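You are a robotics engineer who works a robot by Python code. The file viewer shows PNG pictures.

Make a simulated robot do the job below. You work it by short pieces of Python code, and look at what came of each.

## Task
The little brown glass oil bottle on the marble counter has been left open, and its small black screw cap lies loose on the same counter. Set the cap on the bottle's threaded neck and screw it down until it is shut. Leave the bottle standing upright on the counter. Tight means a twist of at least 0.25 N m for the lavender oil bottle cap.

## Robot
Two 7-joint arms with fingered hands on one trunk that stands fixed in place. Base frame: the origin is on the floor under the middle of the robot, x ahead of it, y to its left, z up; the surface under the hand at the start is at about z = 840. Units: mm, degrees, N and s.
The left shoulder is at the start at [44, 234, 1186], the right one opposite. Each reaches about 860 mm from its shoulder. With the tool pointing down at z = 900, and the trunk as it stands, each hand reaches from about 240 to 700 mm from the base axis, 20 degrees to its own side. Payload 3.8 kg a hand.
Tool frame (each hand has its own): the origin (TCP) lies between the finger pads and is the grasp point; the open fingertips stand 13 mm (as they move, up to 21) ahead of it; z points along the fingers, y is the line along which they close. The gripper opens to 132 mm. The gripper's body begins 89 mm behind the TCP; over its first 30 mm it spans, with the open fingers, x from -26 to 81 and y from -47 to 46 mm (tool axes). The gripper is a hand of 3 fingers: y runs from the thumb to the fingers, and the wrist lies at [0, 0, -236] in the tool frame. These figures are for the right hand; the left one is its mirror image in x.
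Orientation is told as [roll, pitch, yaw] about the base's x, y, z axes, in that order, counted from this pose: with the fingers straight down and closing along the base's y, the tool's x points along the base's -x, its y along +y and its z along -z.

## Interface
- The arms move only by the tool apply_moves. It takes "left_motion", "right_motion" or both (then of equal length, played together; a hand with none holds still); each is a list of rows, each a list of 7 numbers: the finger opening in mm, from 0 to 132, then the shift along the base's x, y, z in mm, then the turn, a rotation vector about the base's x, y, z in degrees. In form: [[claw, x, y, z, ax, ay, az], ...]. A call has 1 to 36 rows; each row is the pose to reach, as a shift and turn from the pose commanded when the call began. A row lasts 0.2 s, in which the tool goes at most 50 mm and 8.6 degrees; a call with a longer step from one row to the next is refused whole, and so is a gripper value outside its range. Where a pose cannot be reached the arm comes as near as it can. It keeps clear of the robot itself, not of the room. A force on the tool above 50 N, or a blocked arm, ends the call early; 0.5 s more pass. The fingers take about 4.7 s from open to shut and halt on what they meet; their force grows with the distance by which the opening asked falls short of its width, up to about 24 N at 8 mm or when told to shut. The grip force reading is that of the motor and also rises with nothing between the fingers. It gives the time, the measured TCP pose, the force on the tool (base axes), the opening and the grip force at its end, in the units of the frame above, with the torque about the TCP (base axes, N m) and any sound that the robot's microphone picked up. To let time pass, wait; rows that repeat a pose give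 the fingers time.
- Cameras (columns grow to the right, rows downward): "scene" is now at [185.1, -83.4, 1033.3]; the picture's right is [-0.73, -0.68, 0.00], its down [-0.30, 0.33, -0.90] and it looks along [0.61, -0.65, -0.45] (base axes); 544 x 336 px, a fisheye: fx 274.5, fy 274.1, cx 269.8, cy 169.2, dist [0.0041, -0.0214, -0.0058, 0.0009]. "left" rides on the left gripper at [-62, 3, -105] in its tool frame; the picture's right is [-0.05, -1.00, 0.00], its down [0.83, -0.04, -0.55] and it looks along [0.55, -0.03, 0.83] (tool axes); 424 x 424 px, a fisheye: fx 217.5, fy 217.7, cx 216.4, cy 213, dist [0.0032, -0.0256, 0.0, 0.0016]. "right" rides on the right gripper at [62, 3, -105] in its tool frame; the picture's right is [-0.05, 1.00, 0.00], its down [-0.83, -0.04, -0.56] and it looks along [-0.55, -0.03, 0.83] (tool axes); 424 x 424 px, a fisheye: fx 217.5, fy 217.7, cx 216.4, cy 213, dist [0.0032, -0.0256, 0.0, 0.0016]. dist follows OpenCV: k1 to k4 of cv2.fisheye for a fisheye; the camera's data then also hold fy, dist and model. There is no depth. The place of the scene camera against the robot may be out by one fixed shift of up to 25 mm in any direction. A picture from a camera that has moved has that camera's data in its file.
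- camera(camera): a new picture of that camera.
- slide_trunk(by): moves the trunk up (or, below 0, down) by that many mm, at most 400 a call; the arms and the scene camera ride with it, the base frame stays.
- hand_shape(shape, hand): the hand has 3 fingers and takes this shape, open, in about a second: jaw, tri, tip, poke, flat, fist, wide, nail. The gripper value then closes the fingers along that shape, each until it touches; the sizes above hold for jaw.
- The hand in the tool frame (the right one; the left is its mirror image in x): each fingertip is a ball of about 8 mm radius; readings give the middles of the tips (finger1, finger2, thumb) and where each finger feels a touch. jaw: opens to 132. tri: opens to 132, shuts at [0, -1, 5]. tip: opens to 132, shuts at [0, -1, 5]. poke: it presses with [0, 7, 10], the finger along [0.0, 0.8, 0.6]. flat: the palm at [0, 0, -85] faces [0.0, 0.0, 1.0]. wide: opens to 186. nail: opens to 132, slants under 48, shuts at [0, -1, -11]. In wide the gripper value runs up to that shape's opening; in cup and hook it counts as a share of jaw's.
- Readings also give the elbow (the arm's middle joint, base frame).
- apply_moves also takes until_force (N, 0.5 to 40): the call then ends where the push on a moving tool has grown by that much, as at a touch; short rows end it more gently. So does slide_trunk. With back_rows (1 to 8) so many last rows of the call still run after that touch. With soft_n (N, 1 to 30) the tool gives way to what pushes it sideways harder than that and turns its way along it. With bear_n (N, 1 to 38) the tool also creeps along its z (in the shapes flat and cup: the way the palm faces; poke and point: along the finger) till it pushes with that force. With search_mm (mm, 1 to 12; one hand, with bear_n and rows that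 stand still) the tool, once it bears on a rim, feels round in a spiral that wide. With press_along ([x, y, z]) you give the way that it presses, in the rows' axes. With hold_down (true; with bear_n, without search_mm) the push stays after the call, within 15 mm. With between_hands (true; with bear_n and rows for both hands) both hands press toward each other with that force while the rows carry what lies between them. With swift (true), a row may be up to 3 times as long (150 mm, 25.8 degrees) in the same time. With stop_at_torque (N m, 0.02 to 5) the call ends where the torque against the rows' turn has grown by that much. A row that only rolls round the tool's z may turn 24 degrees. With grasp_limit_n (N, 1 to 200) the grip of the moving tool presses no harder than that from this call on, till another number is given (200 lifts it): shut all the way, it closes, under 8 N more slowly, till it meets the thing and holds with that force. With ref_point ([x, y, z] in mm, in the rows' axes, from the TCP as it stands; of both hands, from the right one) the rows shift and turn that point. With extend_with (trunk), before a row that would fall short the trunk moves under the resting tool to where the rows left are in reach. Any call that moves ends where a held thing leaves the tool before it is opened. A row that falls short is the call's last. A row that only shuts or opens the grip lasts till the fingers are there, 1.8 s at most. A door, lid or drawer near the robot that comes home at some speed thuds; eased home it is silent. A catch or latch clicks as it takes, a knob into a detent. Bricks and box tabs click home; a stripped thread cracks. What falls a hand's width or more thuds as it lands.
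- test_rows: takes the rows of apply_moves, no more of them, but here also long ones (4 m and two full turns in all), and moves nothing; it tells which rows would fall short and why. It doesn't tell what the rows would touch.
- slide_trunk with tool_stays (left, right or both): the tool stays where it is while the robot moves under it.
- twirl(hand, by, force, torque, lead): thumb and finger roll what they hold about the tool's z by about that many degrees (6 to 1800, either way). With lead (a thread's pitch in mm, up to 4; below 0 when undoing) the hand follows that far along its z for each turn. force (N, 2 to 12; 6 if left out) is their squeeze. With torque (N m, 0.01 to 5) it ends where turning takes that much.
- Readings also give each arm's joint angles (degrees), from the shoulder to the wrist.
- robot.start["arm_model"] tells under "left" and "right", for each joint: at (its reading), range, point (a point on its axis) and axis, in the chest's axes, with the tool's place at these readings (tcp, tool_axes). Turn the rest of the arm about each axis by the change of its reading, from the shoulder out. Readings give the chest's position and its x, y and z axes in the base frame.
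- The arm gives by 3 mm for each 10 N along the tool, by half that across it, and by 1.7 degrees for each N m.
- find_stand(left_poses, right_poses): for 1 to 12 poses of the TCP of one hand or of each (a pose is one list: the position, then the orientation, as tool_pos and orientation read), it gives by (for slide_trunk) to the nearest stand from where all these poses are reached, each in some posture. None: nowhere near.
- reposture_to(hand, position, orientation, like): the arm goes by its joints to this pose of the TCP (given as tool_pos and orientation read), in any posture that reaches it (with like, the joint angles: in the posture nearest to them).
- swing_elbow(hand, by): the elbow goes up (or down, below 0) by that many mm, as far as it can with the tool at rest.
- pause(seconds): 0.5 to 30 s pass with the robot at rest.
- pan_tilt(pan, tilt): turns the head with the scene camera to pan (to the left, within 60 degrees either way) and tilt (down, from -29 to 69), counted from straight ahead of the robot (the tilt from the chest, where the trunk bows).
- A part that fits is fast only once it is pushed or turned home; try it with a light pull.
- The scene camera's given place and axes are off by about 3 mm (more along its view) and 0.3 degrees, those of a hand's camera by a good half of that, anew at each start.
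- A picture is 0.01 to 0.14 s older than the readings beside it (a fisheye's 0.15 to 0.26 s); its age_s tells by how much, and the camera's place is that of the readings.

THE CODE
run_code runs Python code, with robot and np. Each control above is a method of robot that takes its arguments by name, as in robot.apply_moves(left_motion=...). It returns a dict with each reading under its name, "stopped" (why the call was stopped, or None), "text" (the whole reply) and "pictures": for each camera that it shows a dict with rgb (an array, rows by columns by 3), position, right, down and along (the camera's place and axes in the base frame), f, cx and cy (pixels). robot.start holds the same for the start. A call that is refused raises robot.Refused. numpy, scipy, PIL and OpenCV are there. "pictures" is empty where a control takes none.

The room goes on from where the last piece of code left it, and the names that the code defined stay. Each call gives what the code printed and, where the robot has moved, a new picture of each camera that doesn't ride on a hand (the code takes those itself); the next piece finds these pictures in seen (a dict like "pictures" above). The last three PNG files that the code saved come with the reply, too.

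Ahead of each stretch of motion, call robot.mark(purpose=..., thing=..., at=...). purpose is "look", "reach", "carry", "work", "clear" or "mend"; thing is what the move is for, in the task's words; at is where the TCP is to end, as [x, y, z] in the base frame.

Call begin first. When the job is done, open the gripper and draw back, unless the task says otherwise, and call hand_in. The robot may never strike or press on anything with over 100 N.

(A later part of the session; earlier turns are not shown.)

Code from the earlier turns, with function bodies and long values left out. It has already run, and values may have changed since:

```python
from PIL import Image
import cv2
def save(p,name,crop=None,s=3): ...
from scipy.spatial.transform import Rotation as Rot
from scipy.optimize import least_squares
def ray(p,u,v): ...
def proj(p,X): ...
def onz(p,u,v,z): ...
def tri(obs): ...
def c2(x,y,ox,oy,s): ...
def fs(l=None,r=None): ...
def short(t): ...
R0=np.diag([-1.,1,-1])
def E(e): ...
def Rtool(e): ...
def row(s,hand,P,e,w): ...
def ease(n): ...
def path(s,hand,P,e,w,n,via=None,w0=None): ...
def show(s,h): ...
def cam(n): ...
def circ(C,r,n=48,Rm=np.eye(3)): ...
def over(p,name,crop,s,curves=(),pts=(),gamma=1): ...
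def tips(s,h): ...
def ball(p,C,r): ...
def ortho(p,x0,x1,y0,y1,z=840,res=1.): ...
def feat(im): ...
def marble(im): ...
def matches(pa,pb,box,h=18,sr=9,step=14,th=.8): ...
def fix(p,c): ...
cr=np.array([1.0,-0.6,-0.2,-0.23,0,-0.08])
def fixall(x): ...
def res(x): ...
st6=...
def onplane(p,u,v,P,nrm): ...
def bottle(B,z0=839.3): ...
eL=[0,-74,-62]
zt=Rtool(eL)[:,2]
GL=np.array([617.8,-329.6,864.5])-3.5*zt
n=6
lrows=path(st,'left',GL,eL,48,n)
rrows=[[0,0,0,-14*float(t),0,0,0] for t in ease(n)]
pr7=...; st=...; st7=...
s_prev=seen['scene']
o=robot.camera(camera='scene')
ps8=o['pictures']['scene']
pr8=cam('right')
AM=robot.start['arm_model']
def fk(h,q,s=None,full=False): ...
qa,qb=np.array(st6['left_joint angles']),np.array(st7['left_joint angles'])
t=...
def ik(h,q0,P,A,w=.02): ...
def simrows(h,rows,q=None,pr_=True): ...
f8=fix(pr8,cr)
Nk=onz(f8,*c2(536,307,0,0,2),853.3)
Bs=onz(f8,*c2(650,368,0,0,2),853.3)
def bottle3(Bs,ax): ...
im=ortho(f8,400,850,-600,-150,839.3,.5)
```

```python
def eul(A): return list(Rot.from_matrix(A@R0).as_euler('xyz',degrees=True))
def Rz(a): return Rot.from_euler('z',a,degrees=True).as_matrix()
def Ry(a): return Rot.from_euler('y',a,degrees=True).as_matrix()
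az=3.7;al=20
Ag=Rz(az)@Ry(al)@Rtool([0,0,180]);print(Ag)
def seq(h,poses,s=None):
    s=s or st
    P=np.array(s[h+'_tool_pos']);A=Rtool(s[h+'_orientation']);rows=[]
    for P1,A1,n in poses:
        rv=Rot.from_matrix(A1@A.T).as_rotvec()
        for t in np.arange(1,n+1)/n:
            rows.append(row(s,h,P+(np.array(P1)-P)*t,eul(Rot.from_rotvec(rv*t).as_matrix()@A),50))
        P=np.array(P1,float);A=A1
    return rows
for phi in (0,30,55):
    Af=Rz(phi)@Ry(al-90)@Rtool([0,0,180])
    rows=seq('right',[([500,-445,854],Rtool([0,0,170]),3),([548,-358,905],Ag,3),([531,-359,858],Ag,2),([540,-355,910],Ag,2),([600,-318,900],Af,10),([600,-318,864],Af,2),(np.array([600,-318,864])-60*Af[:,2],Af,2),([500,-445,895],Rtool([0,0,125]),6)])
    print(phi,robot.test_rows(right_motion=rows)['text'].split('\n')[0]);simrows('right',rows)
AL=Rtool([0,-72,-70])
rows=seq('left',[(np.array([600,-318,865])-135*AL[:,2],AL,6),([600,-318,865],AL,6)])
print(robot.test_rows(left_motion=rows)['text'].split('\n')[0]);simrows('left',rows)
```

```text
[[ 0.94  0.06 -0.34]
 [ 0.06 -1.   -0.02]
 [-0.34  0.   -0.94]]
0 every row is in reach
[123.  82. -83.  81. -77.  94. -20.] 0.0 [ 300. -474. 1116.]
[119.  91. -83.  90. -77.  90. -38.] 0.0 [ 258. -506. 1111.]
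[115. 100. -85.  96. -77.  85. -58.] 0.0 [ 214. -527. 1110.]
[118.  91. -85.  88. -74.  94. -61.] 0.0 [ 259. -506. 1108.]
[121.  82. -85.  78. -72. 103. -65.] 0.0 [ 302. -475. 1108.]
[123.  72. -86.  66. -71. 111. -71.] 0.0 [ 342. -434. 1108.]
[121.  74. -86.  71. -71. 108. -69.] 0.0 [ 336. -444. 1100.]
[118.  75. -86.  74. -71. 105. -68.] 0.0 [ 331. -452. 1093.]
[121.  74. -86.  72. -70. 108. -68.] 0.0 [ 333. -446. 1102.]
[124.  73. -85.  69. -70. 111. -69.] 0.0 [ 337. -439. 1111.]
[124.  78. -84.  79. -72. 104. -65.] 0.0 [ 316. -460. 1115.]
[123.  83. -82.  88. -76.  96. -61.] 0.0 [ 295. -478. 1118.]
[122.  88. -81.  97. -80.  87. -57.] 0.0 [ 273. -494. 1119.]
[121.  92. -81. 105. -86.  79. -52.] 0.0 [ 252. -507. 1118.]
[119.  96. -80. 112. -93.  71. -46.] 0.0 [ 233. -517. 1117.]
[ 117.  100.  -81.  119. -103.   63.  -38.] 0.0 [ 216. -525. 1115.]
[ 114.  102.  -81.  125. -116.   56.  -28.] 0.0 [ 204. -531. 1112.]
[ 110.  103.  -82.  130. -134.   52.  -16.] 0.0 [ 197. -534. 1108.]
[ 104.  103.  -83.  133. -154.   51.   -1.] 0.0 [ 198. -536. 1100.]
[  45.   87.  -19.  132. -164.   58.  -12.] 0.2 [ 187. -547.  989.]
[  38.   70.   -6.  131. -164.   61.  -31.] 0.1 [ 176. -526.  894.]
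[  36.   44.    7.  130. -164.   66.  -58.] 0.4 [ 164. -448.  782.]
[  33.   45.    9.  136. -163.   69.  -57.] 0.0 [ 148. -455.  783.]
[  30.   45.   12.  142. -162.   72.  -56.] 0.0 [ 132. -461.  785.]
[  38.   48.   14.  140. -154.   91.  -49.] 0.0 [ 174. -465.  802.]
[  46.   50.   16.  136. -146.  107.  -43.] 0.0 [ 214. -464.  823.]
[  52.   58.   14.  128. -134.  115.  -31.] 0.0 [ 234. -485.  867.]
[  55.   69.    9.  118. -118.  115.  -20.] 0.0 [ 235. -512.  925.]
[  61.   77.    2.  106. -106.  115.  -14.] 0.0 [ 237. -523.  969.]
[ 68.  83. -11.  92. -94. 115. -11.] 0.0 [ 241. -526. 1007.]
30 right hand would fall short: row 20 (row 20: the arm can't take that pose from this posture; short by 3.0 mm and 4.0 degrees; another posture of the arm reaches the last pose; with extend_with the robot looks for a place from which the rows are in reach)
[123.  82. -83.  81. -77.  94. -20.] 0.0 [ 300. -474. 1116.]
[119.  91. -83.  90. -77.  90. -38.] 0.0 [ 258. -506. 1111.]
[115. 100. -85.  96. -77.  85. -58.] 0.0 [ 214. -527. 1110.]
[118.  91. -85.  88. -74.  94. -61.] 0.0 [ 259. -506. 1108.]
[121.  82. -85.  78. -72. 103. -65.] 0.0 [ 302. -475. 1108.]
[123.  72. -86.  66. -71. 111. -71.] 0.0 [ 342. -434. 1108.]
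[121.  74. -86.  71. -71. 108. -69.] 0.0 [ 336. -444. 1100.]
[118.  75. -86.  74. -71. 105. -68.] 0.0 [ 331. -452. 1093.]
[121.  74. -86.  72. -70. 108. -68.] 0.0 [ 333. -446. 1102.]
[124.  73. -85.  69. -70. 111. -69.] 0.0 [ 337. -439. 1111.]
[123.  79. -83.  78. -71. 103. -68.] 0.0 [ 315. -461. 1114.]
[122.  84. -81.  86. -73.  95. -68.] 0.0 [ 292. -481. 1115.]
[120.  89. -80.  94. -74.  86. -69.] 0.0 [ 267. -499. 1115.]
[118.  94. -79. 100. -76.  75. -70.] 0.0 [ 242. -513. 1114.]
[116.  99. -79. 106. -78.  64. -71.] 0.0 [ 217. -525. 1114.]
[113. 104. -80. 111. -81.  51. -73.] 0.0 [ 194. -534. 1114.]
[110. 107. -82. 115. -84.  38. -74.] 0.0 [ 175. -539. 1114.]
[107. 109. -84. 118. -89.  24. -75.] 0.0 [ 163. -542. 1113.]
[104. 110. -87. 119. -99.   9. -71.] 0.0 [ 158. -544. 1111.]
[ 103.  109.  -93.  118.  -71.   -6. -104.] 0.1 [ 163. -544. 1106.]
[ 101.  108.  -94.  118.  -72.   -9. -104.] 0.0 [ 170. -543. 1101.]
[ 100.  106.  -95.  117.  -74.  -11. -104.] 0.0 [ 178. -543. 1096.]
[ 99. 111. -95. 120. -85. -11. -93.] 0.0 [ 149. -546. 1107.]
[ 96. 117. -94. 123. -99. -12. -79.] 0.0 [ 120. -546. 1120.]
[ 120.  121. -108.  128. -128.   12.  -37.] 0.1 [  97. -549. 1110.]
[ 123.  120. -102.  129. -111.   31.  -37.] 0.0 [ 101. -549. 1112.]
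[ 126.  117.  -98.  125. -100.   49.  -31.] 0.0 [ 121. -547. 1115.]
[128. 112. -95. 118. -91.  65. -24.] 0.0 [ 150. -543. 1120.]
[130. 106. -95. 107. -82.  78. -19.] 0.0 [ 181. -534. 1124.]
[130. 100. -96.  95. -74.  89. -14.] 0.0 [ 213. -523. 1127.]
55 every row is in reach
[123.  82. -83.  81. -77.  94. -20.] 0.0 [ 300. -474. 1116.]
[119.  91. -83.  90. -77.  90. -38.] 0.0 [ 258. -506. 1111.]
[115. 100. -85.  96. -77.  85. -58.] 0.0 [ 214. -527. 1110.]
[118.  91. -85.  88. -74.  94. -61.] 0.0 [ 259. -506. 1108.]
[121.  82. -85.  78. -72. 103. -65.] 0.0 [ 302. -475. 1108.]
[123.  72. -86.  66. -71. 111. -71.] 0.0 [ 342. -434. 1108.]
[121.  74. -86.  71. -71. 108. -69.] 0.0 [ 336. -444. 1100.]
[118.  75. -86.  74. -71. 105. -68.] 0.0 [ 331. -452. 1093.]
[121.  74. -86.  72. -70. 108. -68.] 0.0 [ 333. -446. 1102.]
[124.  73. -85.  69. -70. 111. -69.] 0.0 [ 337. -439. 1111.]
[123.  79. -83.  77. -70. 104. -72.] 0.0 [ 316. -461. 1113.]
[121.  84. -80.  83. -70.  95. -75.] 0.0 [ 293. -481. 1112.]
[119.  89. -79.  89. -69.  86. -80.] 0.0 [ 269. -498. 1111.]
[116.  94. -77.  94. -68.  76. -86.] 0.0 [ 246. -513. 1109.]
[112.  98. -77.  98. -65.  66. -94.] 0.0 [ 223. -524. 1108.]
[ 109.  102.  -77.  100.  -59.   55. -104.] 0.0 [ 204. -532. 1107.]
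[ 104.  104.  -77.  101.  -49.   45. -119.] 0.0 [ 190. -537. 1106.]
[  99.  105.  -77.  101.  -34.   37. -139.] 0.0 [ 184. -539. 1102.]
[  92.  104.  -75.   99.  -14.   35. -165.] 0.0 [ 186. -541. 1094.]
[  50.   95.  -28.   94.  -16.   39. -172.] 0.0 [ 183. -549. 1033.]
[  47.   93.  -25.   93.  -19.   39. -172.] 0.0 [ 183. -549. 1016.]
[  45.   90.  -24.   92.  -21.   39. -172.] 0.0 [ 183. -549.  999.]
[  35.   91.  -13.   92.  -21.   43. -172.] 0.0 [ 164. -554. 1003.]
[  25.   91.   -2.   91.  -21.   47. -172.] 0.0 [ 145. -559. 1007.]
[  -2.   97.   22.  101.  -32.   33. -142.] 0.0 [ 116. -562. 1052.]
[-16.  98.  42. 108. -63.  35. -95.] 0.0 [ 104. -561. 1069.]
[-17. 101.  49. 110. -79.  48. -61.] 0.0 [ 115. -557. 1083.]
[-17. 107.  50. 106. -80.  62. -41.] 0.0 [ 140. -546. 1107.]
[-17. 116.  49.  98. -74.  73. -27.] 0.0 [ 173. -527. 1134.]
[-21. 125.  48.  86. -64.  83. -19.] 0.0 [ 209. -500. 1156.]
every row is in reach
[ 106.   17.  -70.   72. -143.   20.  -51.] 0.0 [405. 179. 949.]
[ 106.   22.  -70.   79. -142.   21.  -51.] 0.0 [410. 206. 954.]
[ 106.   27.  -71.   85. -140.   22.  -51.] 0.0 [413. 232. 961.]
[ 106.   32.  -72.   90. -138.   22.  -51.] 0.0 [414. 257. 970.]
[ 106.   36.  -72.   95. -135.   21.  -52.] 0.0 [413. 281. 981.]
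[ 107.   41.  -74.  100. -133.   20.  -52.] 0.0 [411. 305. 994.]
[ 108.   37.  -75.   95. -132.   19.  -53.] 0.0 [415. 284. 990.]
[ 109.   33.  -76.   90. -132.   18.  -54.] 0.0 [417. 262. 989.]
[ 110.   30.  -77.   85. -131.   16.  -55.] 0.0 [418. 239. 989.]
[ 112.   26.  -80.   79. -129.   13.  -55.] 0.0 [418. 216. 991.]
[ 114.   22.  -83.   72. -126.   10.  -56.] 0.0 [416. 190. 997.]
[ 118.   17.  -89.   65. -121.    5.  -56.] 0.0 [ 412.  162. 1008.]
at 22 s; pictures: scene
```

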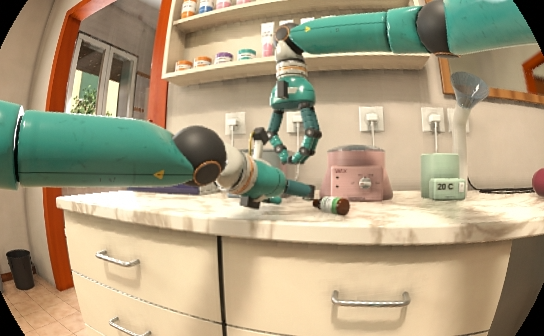

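```python
Bn=np.array([608,-322.])
for pw,yw,pg,yg in ((-64,-64,-70,-62),(-66,-66,-70,-64),(-62,-62,-70,-60)):
    AL=Rtool([0,pg,yg]);AW=Rtool([0,pw,yw])
    rows=seq('left',[(np.array([*Bn,865])-135*AL[:,2],AW,3),([*Bn,865],AL,3)])
    print(pw,yw,pg,yg,robot.test_rows(left_motion=rows)['text'].split('\n')[0]);simrows('left',rows)
def swing(h,q,dz):
    P,A=fk(h,q);z=fk(h,q,full=True)[2][3][2]
    for d in np.linspace(0,dz,8)[1:]:
        def f(x):
            p,a,pts=fk(h,x,full=True);return np.r_[p-P,3*Rot.from_matrix(a@A.T).as_rotvec(degrees=True),pts[3][2]-z-d]
        q=least_squares(f,q).x
    return q
al=22
Ag=Rz(az)@Ry(al)@Rtool([0,0,180])
q0,_=ik('right',np.array([118.,75,-86,74,-71,105,-68]),np.array([533,-359,858.5]),Ag);print(q0)
for phi in (15,25,40):
    Am=Rz(phi*.6)@Ry(al-50)@Rtool([0,0,180]);Af=Rz(phi)@Ry(al-90)@Rtool([0,0,180])
    q=q0
    for t in np.linspace(0,1,6)[1:]:
        q,_=ik('right',q,np.array([533,-359,858.5])*(1-t)+t*np.array([*Bn,895]),Rz(az+(phi*.6-az)*t)@Ry(al-50*t)@Rtool([0,0,180]))
    print(phi,q,fk('right',q,full=True)[2][3]);q=swing('right',q,-110);print(q)
    for t in np.linspace(0,1,6)[1:]:
        q,_=ik('right',q,np.array([*Bn,895-30*t]),Rz(phi*(.6+.4*t))@Ry(al-50-40*t)@Rtool([0,0,180]));print('  ',np.round(q),fk('right',q,full=True)[2][3])
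```

```text
-64 -64 -70 -62 every row is in reach
[ 107.   21.  -70.   79. -142.   27.  -49.] 0.0 [410. 198. 959.]
[ 108.   29.  -70.   91. -138.   33.  -48.] 0.0 [416. 240. 978.]
[ 110.   37.  -70.  101. -132.   37.  -48.] 0.0 [ 417.  278. 1000.]
[ 109.   29.  -70.   91. -136.   34.  -49.] 0.0 [417. 240. 984.]
[ 109.   22.  -71.   80. -138.   29.  -50.] 0.0 [413. 200. 970.]
[ 109.   14.  -72.   67. -138.   22.  -52.] 0.0 [403. 155. 963.]
-66 -66 -70 -64 every row is in reach
[ 107.   21.  -70.   79. -142.   25.  -50.] 0.0 [411. 200. 959.]
[ 108.   30.  -71.   90. -137.   29.  -50.] 0.0 [416. 244. 978.]
[ 110.   38.  -71.  100. -131.   32.  -50.] 0.0 [ 416.  285. 1001.]
[ 109.   30.  -72.   91. -134.   29.  -51.] 0.0 [418. 245. 987.]
[ 110.   23.  -73.   79. -135.   25.  -53.] 0.0 [415. 203. 976.]
[ 111.   14.  -75.   65. -132.   19.  -55.] 0.0 [406. 156. 973.]
-62 -62 -70 -60 every row is in reach
[ 107.   21.  -69.   79. -143.   28.  -49.] 0.0 [410. 196. 959.]
[ 108.   28.  -69.   92. -138.   36.  -47.] 0.0 [417. 235. 978.]
[ 110.   35.  -69.  102. -133.   42.  -46.] 0.0 [ 418.  269. 1001.]
[ 109.   28.  -69.   92. -138.   38.  -47.] 0.0 [417. 234. 982.]
[ 108.   21.  -70.   81. -141.   32.  -47.] 0.0 [412. 196. 966.]
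[ 108.   13.  -70.   68. -144.   25.  -49.] 0.0 [401. 154. 956.]
[118.17  73.32 -86.21  71.22 -70.22 107.11 -69.27]
15 [115.95  92.38 -79.   106.22 -92.88  64.43 -54.95] [ 252.65 -509.52 1107.45]
[  76.7    77.97  -23.39  104.67 -106.34   87.25  -58.91]
   [  67.   81.  -19.  111. -110.   77.  -57.] [ 245.7  -521.92  992.21]
   [  57.   83.  -13.  116. -116.   66.  -55.] [ 218.17 -534.55  985.66]
   [  46.   83.   -7.  120. -123.   56.  -53.] [ 193.05 -542.28  970.43]
   [  36.   78.   -1.  122. -133.   48.  -52.] [ 170.01 -543.68  941.55]
   [  30.   72.    2.  122. -142.   40.  -53.] [ 147.93 -537.71  904.61]
25 [115.06  93.1  -78.46 104.88 -89.3   62.67 -63.77] [ 249.   -511.77 1106.54]
[  75.48   78.34  -21.97  103.29 -103.52   85.72  -66.44]
   [  65.   81.  -16.  109. -106.   75.  -67.] [ 240.52 -524.42  990.04]
   [  54.   83.   -9.  113. -109.   63.  -68.] [ 211.73 -536.59  980.25]
   [  42.   81.   -2.  115. -113.   53.  -70.] [ 185.67 -543.12  960.91]
   [  34.   77.    4.  116. -116.   43.  -73.] [ 162.28 -543.88  934.22]
   [  28.   73.    6.  116. -117.   33.  -80.] [ 142.   -540.73  909.28]
40 [113.7   93.63 -77.53 102.26 -83.35  61.13 -77.52] [ 246.15 -513.77 1104.72]
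[ 74.27  78.43 -20.28 100.63 -99.19  84.43 -78.05]
   [ 63.  81. -13. 105. -99.  73. -82.] [ 237.99 -525.05  984.6 ]
   [ 52.  80.  -5. 107. -98.  63. -87.] [ 211.09 -534.84  967.39]
   [ 42.  77.   3. 108. -96.  55. -96.] [ 188.44 -537.46  940.09]
   [  36.   71.    8.  107.  -92.   50. -107.] [ 170.72 -532.13  905.81]
   [  34.   63.   12.  104.  -86.   47. -121.] [ 159.28 -517.48  866.98]
at 22 s; pictures: scene
```

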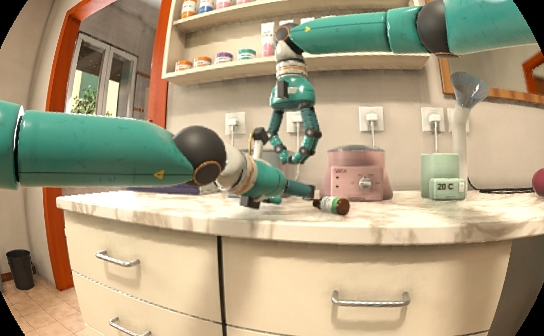

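```python
def pathA(s,hand,P,A,w,n,via=None): return path(s,hand,P,eul(A),w,n,via)
AL=Rtool([0,-70,-62]);AW=Rtool([0,-66,-64])
WL=np.array([*Bn,865])-135*AL[:,2]
robot.mark(purpose='mend',thing='oil bottle (left hand out of its way)',at=list(map(float,WL)))
st=robot.apply_moves(left_motion=[[48,-5*t,22*t,14*t,0,0,0] for t in (.1,.25,.45,.7,1.)],until_force=5)
show(st,'left')
if not st['stopped']:
    n=14
    lrows=pathA(st,'left',WL,AW,80,n)
    rrows=path(st,'right',[500,-448,866],[0,0,140],0,n,via=[510,-440,945])
    t=robot.test_rows(left_motion=lrows,right_motion=rrows)['text'];print(t)
    if 'short' not in t:
        robot.mark(purpose='mend',thing='black screw cap (set aside)',at=[500,-448,854])
        st=robot.apply_moves(left_motion=lrows,right_motion=rrows)
        show(st,'left');show(st,'right')
        pr9=cam('right');pr9=cam('right');pl9=cam('left');st9=st
        save(pr9,'r.png',s=2);save(pl9,'l.png',s=2)
```

```text
stopped None clock 23.4
   left_tool_pos: [609.4, -306.2, 879.1]
   left_orientation: [0.4, -74.1, -62.5]
   left_wrist_force: [-0.2, -0.1, 1.0]
   left_torque: [-0.01, 0.0, -0.02]
   left_width: 49.2
   left_grasp_force: 0.0
   left_shape: jaw
   left_fingertips: [[-11.9, 32.6, 5.2], [11.7, 31.7, 5.1], [0.7, -32.2, 4.0]]
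   left_joint angles: [105.2, 16.5, -68.1, 71.7, -145.3, 21.9, -50.3]
   left_elbow: [402.6, 177.2, 948.4]
   left joints allow a turn about the tool's z of: [160.0, -290.0]
   chest position: [50.4, -0.5, 1030.5]
every row is in reach
left fingertips at the last pose, as now bent (base frame): [[582.0, -204.0, 921.0], [577.0, -196.0, 899.0], [521.0, -228.0, 911.0]]
right fingertips at the last pose, as now bent (base frame): [[502.0, -464.0, 862.0], [484.0, -449.0, 862.0], [512.0, -434.0, 863.0]]
stopped None clock 26.7
   left_tool_pos: [548.5, -209.8, 912.1]
   left_orientation: [-0.6, -66.1, -63.7]
   left_wrist_force: [-0.8, 0.4, -0.9]
   left_torque: [-0.02, 0.01, 0.0]
   left_width: 77.7
   left_grasp_force: 0.0
   left_shape: jaw
   left_fingertips: [[-11.6, 47.2, 5.1], [12.1, 47.1, 4.6], [-0.2, -49.4, 4.3]]
   left_joint angles: [107.2, 36.4, -68.3, 102.0, -135.4, 36.6, -47.7]
   left_elbow: [416.1, 283.2, 989.0]
   left joints allow a turn about the tool's z of: [180.0, -290.0]
   chest position: [50.4, -0.4, 1030.7]
stopped None clock 26.7
   right_tool_pos: [501.3, -446.2, 867.1]
   right_orientation: [0.0, -0.1, 139.7]
   right_wrist_force: [0.2, -0.1, -0.3]
   right_torque: [0.01, 0.02, -0.01]
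   right_width: 13.3
   right_grasp_force: 11.8
   right_shape: tip
   right_fingertips: [[11.6, 13.2, 5.4], [-12.1, 13.2, 4.6], [1.4, -15.8, 3.8]]
   right_touch: [[8.1, 7.4, 3.5], [-8.4, 8.6, 5.1], [-1.6, -9.5, 4.4]]
   right_joint angles: [114.5, 99.9, -82.8, 95.4, -76.3, 87.0, -28.5]
   right_elbow: [216.1, -524.5, 1110.4]
   right joints allow a turn about the tool's z of: [200.0, -140.0]
   chest position: [50.4, -0.4, 1030.7]
at 27 s; pictures: scene, r.png, l.png
```

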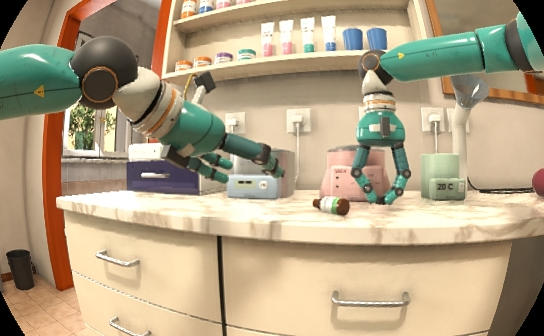

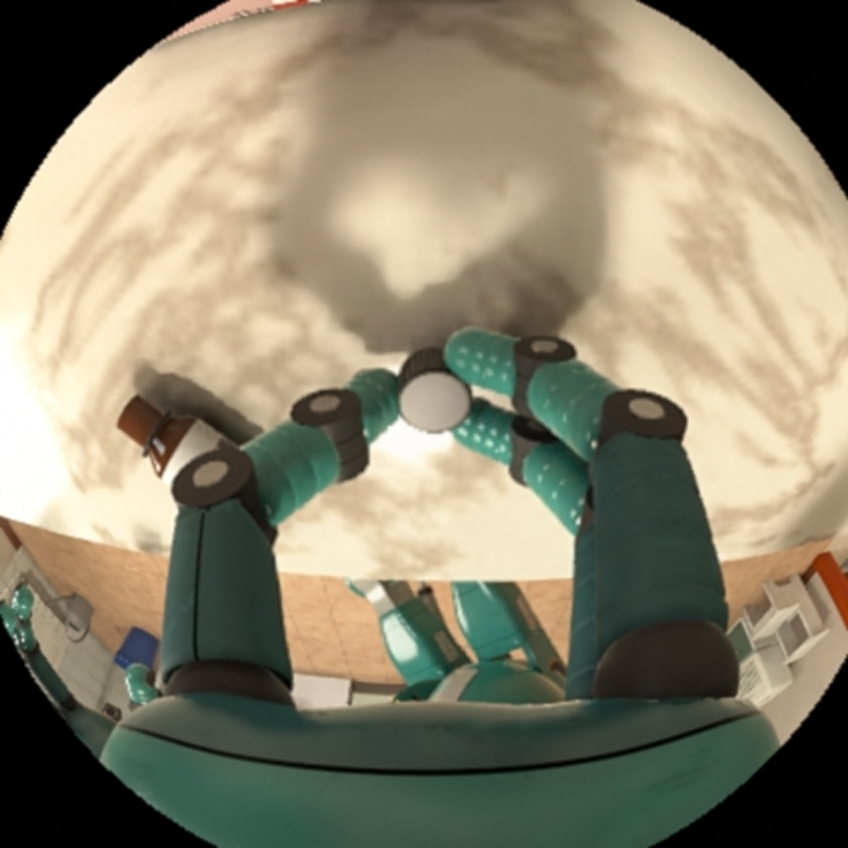

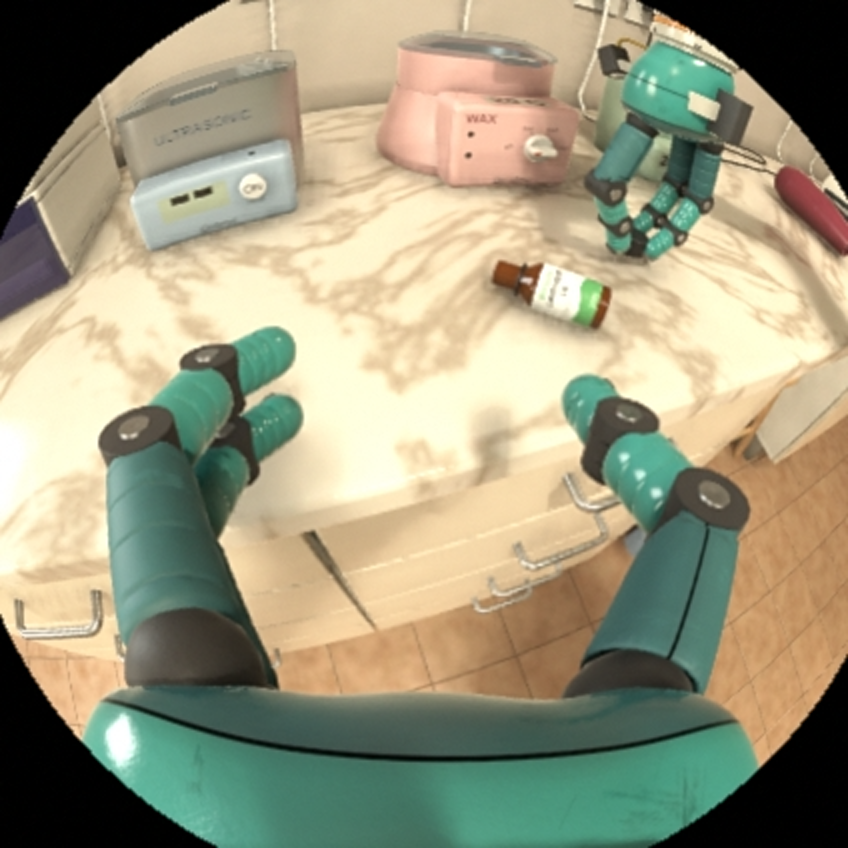

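```python
st=robot.apply_moves(right_motion=[[0,0,0,-d,0,0,0] for d in (4,8,10,11.2,12.4,13.6,14.8,16)],until_force=3)
show(st,'right')
capP=np.array(st['right_tool_pos']);capE=st['right_orientation'];print(fk('right',st['right_joint angles'])[0])
st=robot.apply_moves(right_motion=[[30,0,0,0.5,0,0,0]])
show(st,'right')
pr10=cam('right');pr10=cam('right');st10=st
over(pr10,'a.png',(140,140,300,260),5)
Bs=np.array([507.5,-360.5,853.3]);ax=np.array([np.cos(np.radians(3.7)),np.sin(np.radians(3.7)),0])
over(pl9,'b.png',(235,115,325,180),9,bottle3(Bs,ax))
over(fix(pr9,cr),'c.png',(45,180,165,290),7,bottle3(Bs,ax))
```

```text
stopped stopped in row 8 (right hand): the force on the tool changed by as much as was asked; the commanded pose now lies on the row's line, as far along as the tool got clock 28.8
   right_tool_pos: [501.4, -446.7, 854.8]
   right_orientation: [0.0, -0.1, 139.7]
   right_wrist_force: [-0.7, -0.5, 0.9]
   right_torque: [0.03, -0.01, 0.0]
   right_width: 13.3
   right_grasp_force: 12.0
   right_shape: tip
   right_fingertips: [[11.6, 13.2, 5.4], [-12.1, 13.2, 4.6], [1.4, -15.8, 3.8]]
   right_touch: [[7.8, 7.9, 3.5], [-7.8, 9.9, 4.5], [-1.1, -9.9, 3.5]]
   right_joint angles: [113.0, 99.9, -83.2, 95.8, -76.7, 85.1, -28.5]
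   right_elbow: [213.8, -530.5, 1108.2]
   right joints allow a turn about the tool's z of: [200.0, -140.0]
   chest position: [50.3, -0.4, 1030.7]
   stopped in row 8 (right hand): the force on the tool changed by as much as was asked; the commanded pose now lies on the row's line, as far along as the tool got
[ 501.26 -447.    853.12]
stopped None clock 30.3
   right_tool_pos: [501.5, -446.6, 855.2]
   right_orientation: [0.0, -0.1, 139.7]
   right_wrist_force: [0.7, 0.9, 0.6]
   right_torque: [0.02, -0.02, -0.01]
   right_width: 29.5
   right_grasp_force: 0.1
   right_shape: tip
   right_fingertips: [[12.4, 21.6, 3.7], [-11.9, 21.6, 4.7], [0.3, -25.0, 3.6]]
   right_touch: [-, -, [1.2, -26.0, 15.2]]
   right_joint angles: [113.1, 99.9, -83.1, 95.8, -76.7, 85.1, -28.5]
   right_elbow: [213.8, -530.5, 1108.2]
   right joints allow a turn about the tool's z of: [200.0, -140.0]
   chest position: [50.3, -0.3, 1030.7]
at 30 s; pictures: scene, a.png, b.png, c.png
```

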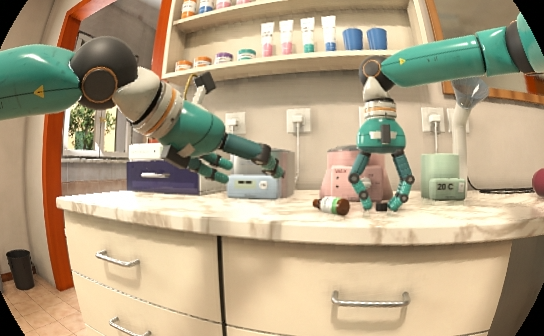

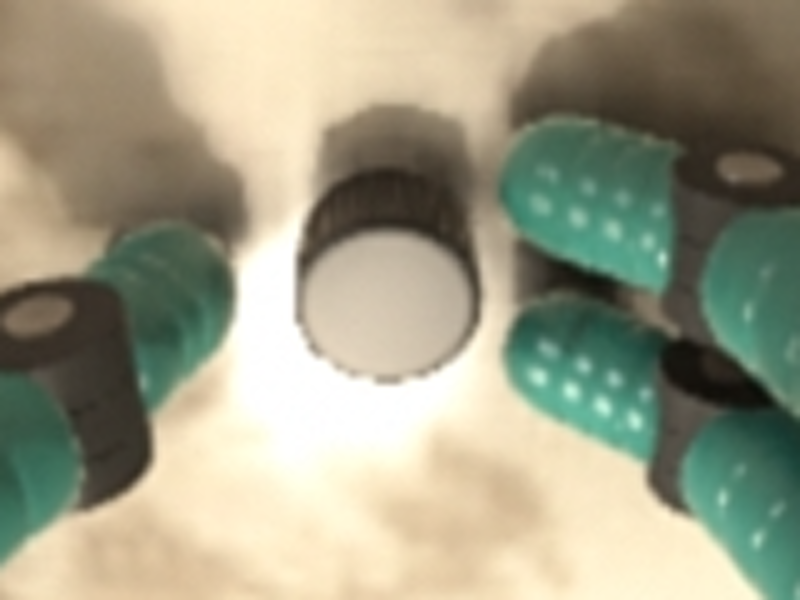

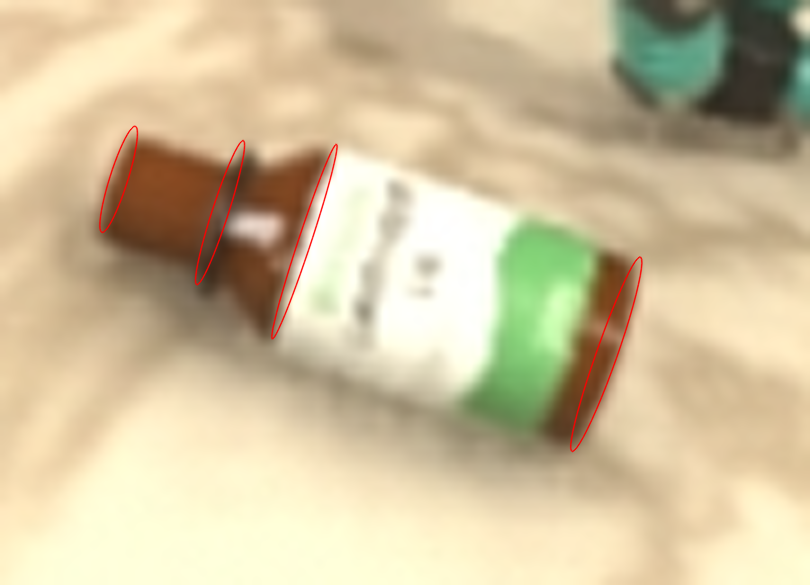

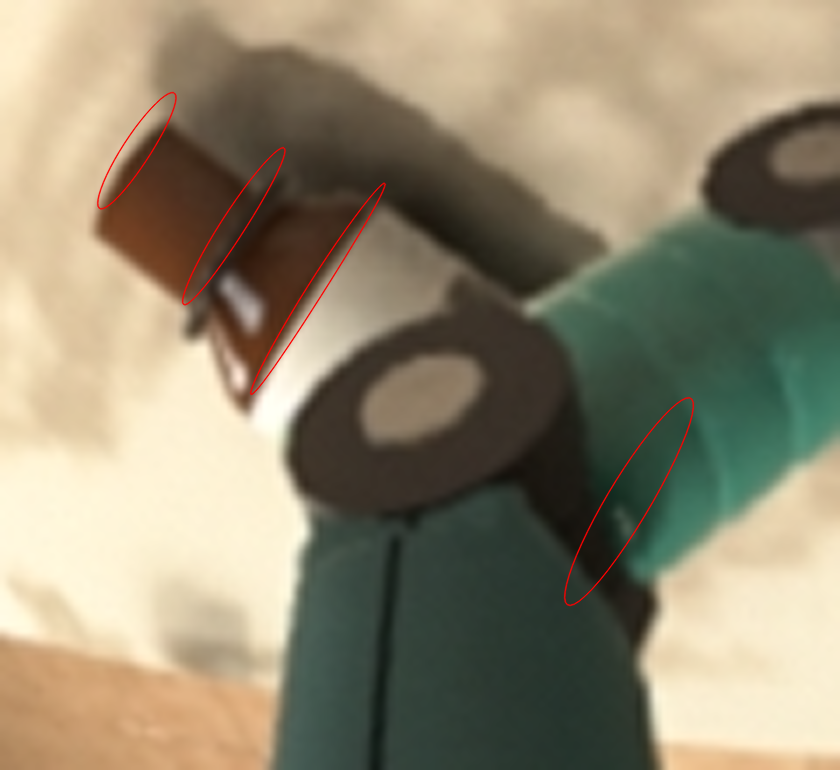

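```python
robot.mark(purpose='mend',thing='oil bottle',at=[533,-358,859])
Ag=Rz(4.2)@Ry(22)@Rtool([0,0,180])
rows=pathA(st,'right',[537,-357.5,900],Ag,54,11,via=[501,-446,935])
for i,r in enumerate(rows):
    k=np.clip((ease(11)[i]-.12)/.88,0,1)/ease(11)[i];r[4:]=[float(v*k) for v in r[4:]]
rows[0][0]=30
t=robot.test_rows(right_motion=rows)['text'];print(t);simrows('right',rows)
if 'short' not in t:
    st=robot.apply_moves(right_motion=rows);show(st,'right')
    pr11=cam('right');pr11=cam('right');st11=st
    CAM={'right':(np.array([61.5,2.9,-105.3]),),'left':(np.array([-61.6,3.2,-105.5]),)}
    def pose(s,h):
        P,A=fk(h,s[h+'_joint angles'],s);return (P+np.array(s[h+'_tool_pos']))/2,Rtool(s[h+'_orientation'])
    def best(p,s,h,c):
        P,A=pose(s,h);q=dict(p);q['position']=(2*(P+A@CAM[h][0])+p['position'])/3
        return fix(q,c),q['position']-A@CAM[h][0],A
    f11,P11,A11=best(pr11,st,'right',cr);print(P11)
    Bs=np.array([507.3,-359.5,853.3]);ax=Rz(4.2)[:,0]
    over(f11,'a.png',(130,90,300,240),6,bottle3(Bs,ax))
    save(cam('left'),'l.png',s=2)
```

```text
every row is in reach
right fingertips at the last pose, as now bent (base frame): [[548.0, -379.0, 890.0], [525.0, -380.0, 899.0], [533.0, -334.0, 895.0]]
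[114. 100. -83.  96. -77.  86. -29.] 0.0 [ 214. -528. 1109.]
[115. 100. -82.  95. -76.  88. -28.] 0.0 [ 214. -527. 1111.]
[116.  98. -81.  92. -75.  92. -34.] 0.0 [ 224. -522. 1112.]
[117.  95. -81.  88. -73.  96. -40.] 0.0 [ 238. -516. 1112.]
[118.  92. -81.  85. -73. 100. -46.] 0.0 [ 253. -508. 1112.]
[119.  89. -81.  81. -72. 104. -51.] 0.0 [ 269. -498. 1111.]
[120.  85. -81.  78. -71. 107. -56.] 0.0 [ 286. -487. 1110.]
[120.  81. -81.  75. -71. 109. -61.] 0.0 [ 304. -473. 1107.]
[120.  77. -81.  72. -71. 112. -65.] 0.0 [ 322. -457. 1104.]
[120.  74. -82.  69. -71. 113. -68.] 0.0 [ 335. -445. 1100.]
[120.  72. -82.  68. -71. 113. -70.] 0.0 [ 340. -439. 1098.]
stopped None clock 33.0
   right_tool_pos: [538.6, -355.7, 898.4]
   right_orientation: [-0.4, -21.8, -175.3]
   right_wrist_force: [0.2, -0.4, -0.4]
   right_torque: [0.04, -0.02, -0.02]
   right_width: 54.4
   right_grasp_force: 0.1
   right_shape: tip
   right_fingertips: [[12.1, 34.9, 5.0], [-11.7, 35.7, 4.8], [0.3, -36.3, 3.5]]
   right_joint angles: [125.0, 72.7, -90.7, 68.4, -67.5, 109.9, -71.2]
   right_elbow: [336.6, -437.8, 1114.0]
   right joints allow a turn about the tool's z of: [250.0, -100.0]
   chest position: [50.5, -0.5, 1030.4]
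[ 537.79 -356.53  898.1 ]
at 33 s; pictures: scene, a.png, l.png
```

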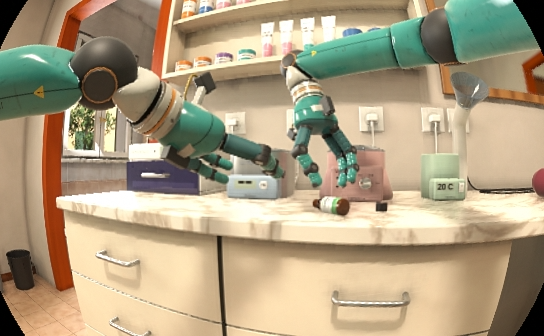

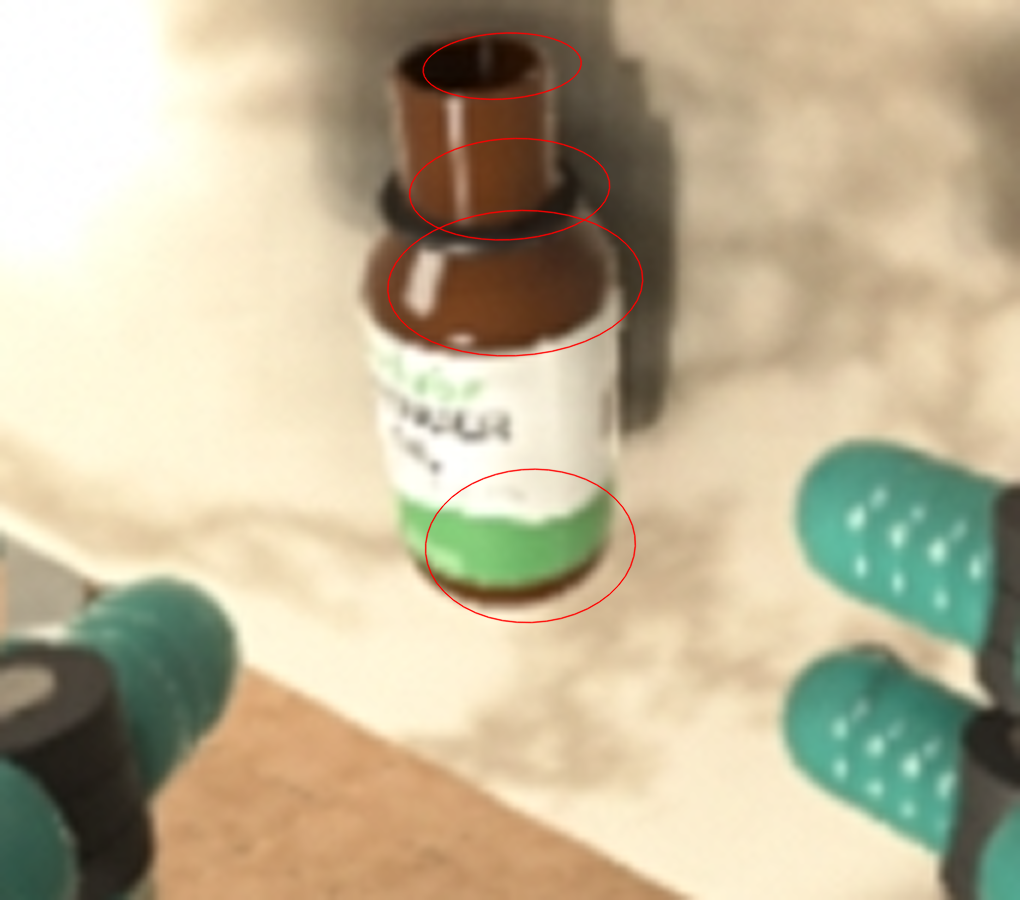

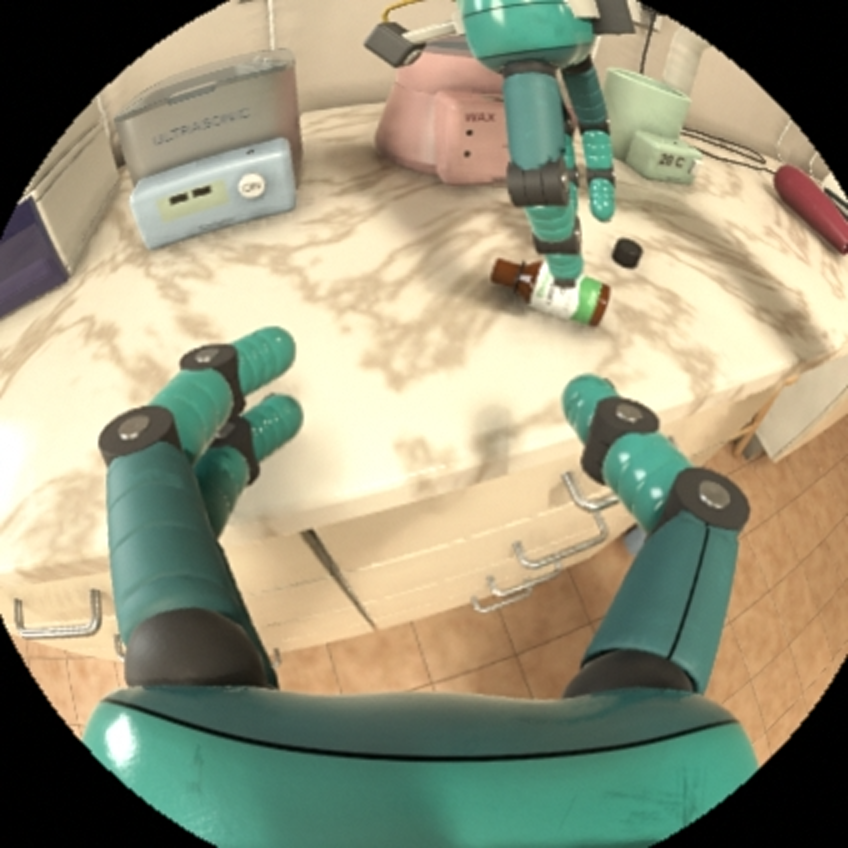

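```python
rows=[[54,-4.8*min(1,d/25),1.3*min(1,d/25),-d,0,0,0] for d in (10,20,30,35,37.5,39.5)]
st=robot.apply_moves(right_motion=rows,until_force=3);show(st,'right')
pr12=cam('right');pr12=cam('right');st12=st
f12,P12,A12=best(pr12,st,'right',cr);print(P12)
Bs=np.array([507.3,-356.5,853.3])
over(f12,'a.png',(130,90,300,260),6,bottle3(Bs,ax))
over(cam('left'),'b.png',(225,85,335,180),9)
```

```text
stopped None clock 35.3
   right_tool_pos: [531.9, -355.6, 860.1]
   right_orientation: [-0.1, -21.7, -175.6]
   right_wrist_force: [-0.4, -0.7, 0.4]
   right_torque: [0.0, -0.04, 0.01]
   right_width: 54.4
   right_grasp_force: 0.1
   right_shape: tip
   right_fingertips: [[12.1, 34.9, 5.0], [-11.7, 35.7, 4.8], [0.3, -36.3, 3.5]]
   right_joint angles: [120.9, 73.7, -90.6, 72.3, -68.2, 105.1, -69.8]
   right_elbow: [336.3, -444.8, 1099.9]
   right joints allow a turn about the tool's z of: [250.0, -100.0]
   chest position: [50.4, -0.4, 1030.5]
[ 531.81 -356.62  859.63]
at 35 s; pictures: scene, a.png, b.png
```

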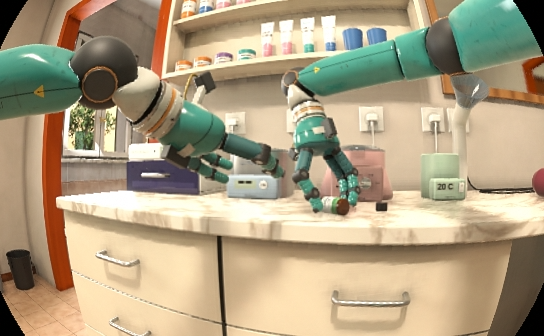

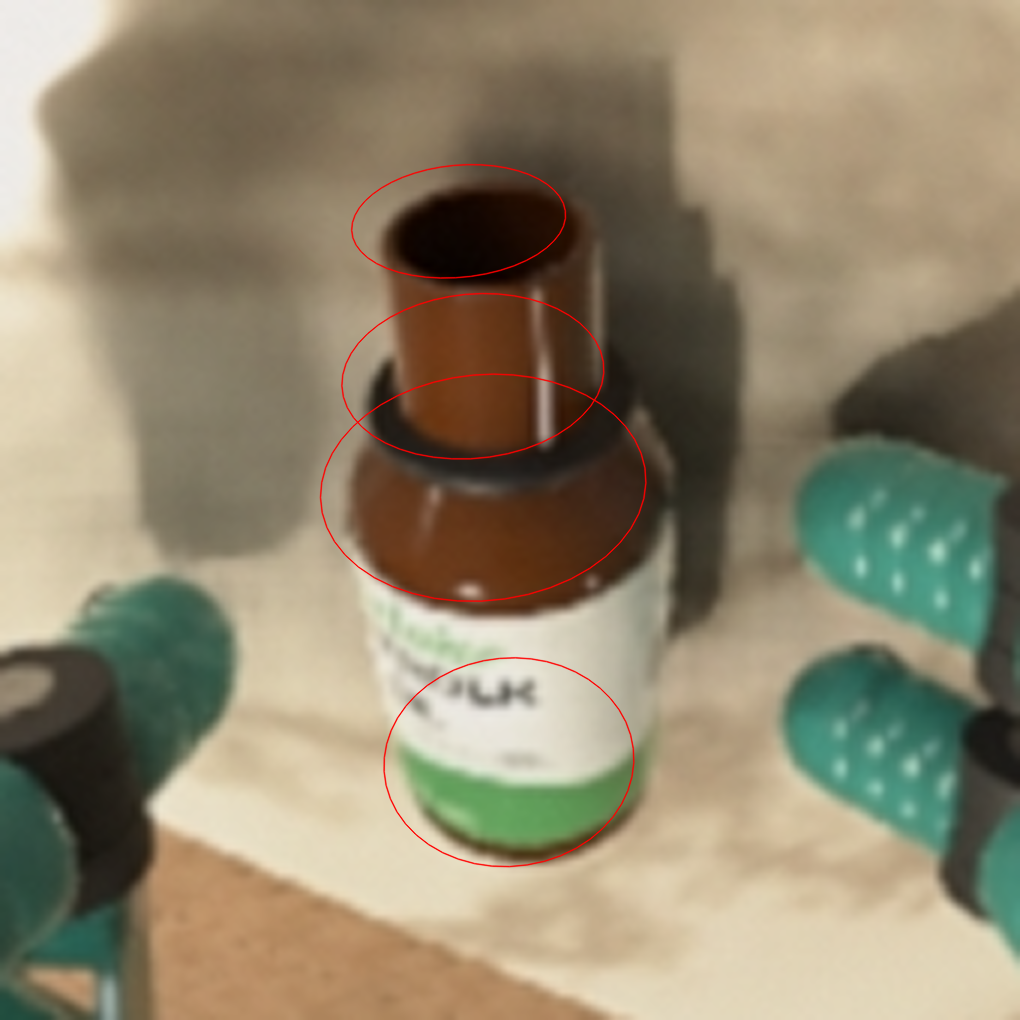

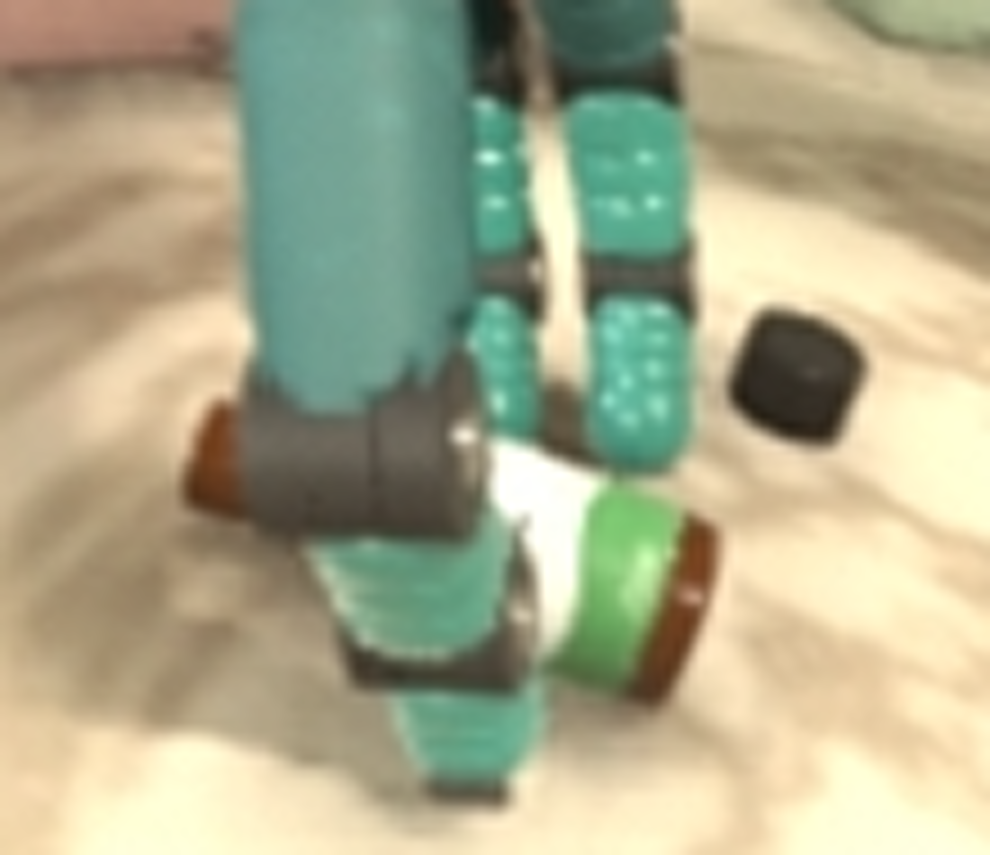

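```python
st=robot.apply_moves(right_motion=[[0,0,0,-0.8,0,0,0]]*2,grasp_limit_n=9);show(st,'right')
pr13=cam('right');pr13=cam('right');st13=st
f13,P13,A13=best(pr13,st,'right',cr);print(P13)
Bs=np.array([506.5,-358.5,853.3])
over(f13,'a.png',(130,90,300,260),6,bottle3(Bs,ax))
over(cam('left'),'b.png',(225,85,335,180),9)
```

```text
stopped None clock 37.4
   right_tool_pos: [531.9, -355.7, 859.9]
   right_orientation: [0.0, -21.6, -175.6]
   right_wrist_force: [-1.2, 0.0, 2.2]
   right_torque: [-0.07, -0.04, -0.03]
   right_width: 23.7
   right_grasp_force: 9.2
   right_shape: tip
   right_fingertips: [[11.8, 22.5, 5.6], [-12.2, 22.3, 5.0], [0.0, -18.2, 4.1]]
   right_touch: [[13.0, 17.9, 8.1], [-10.9, 15.4, 6.1], [0.2, -11.1, 3.4]]
   right_joint angles: [120.9, 73.6, -90.6, 72.3, -68.3, 105.1, -69.8]
   right_elbow: [336.3, -444.8, 1099.9]
   right joints allow a turn about the tool's z of: [250.0, -100.0]
   chest position: [50.3, -0.3, 1030.5]
[ 531.88 -356.56  859.42]
at 37 s; pictures: scene, a.png, b.png
```

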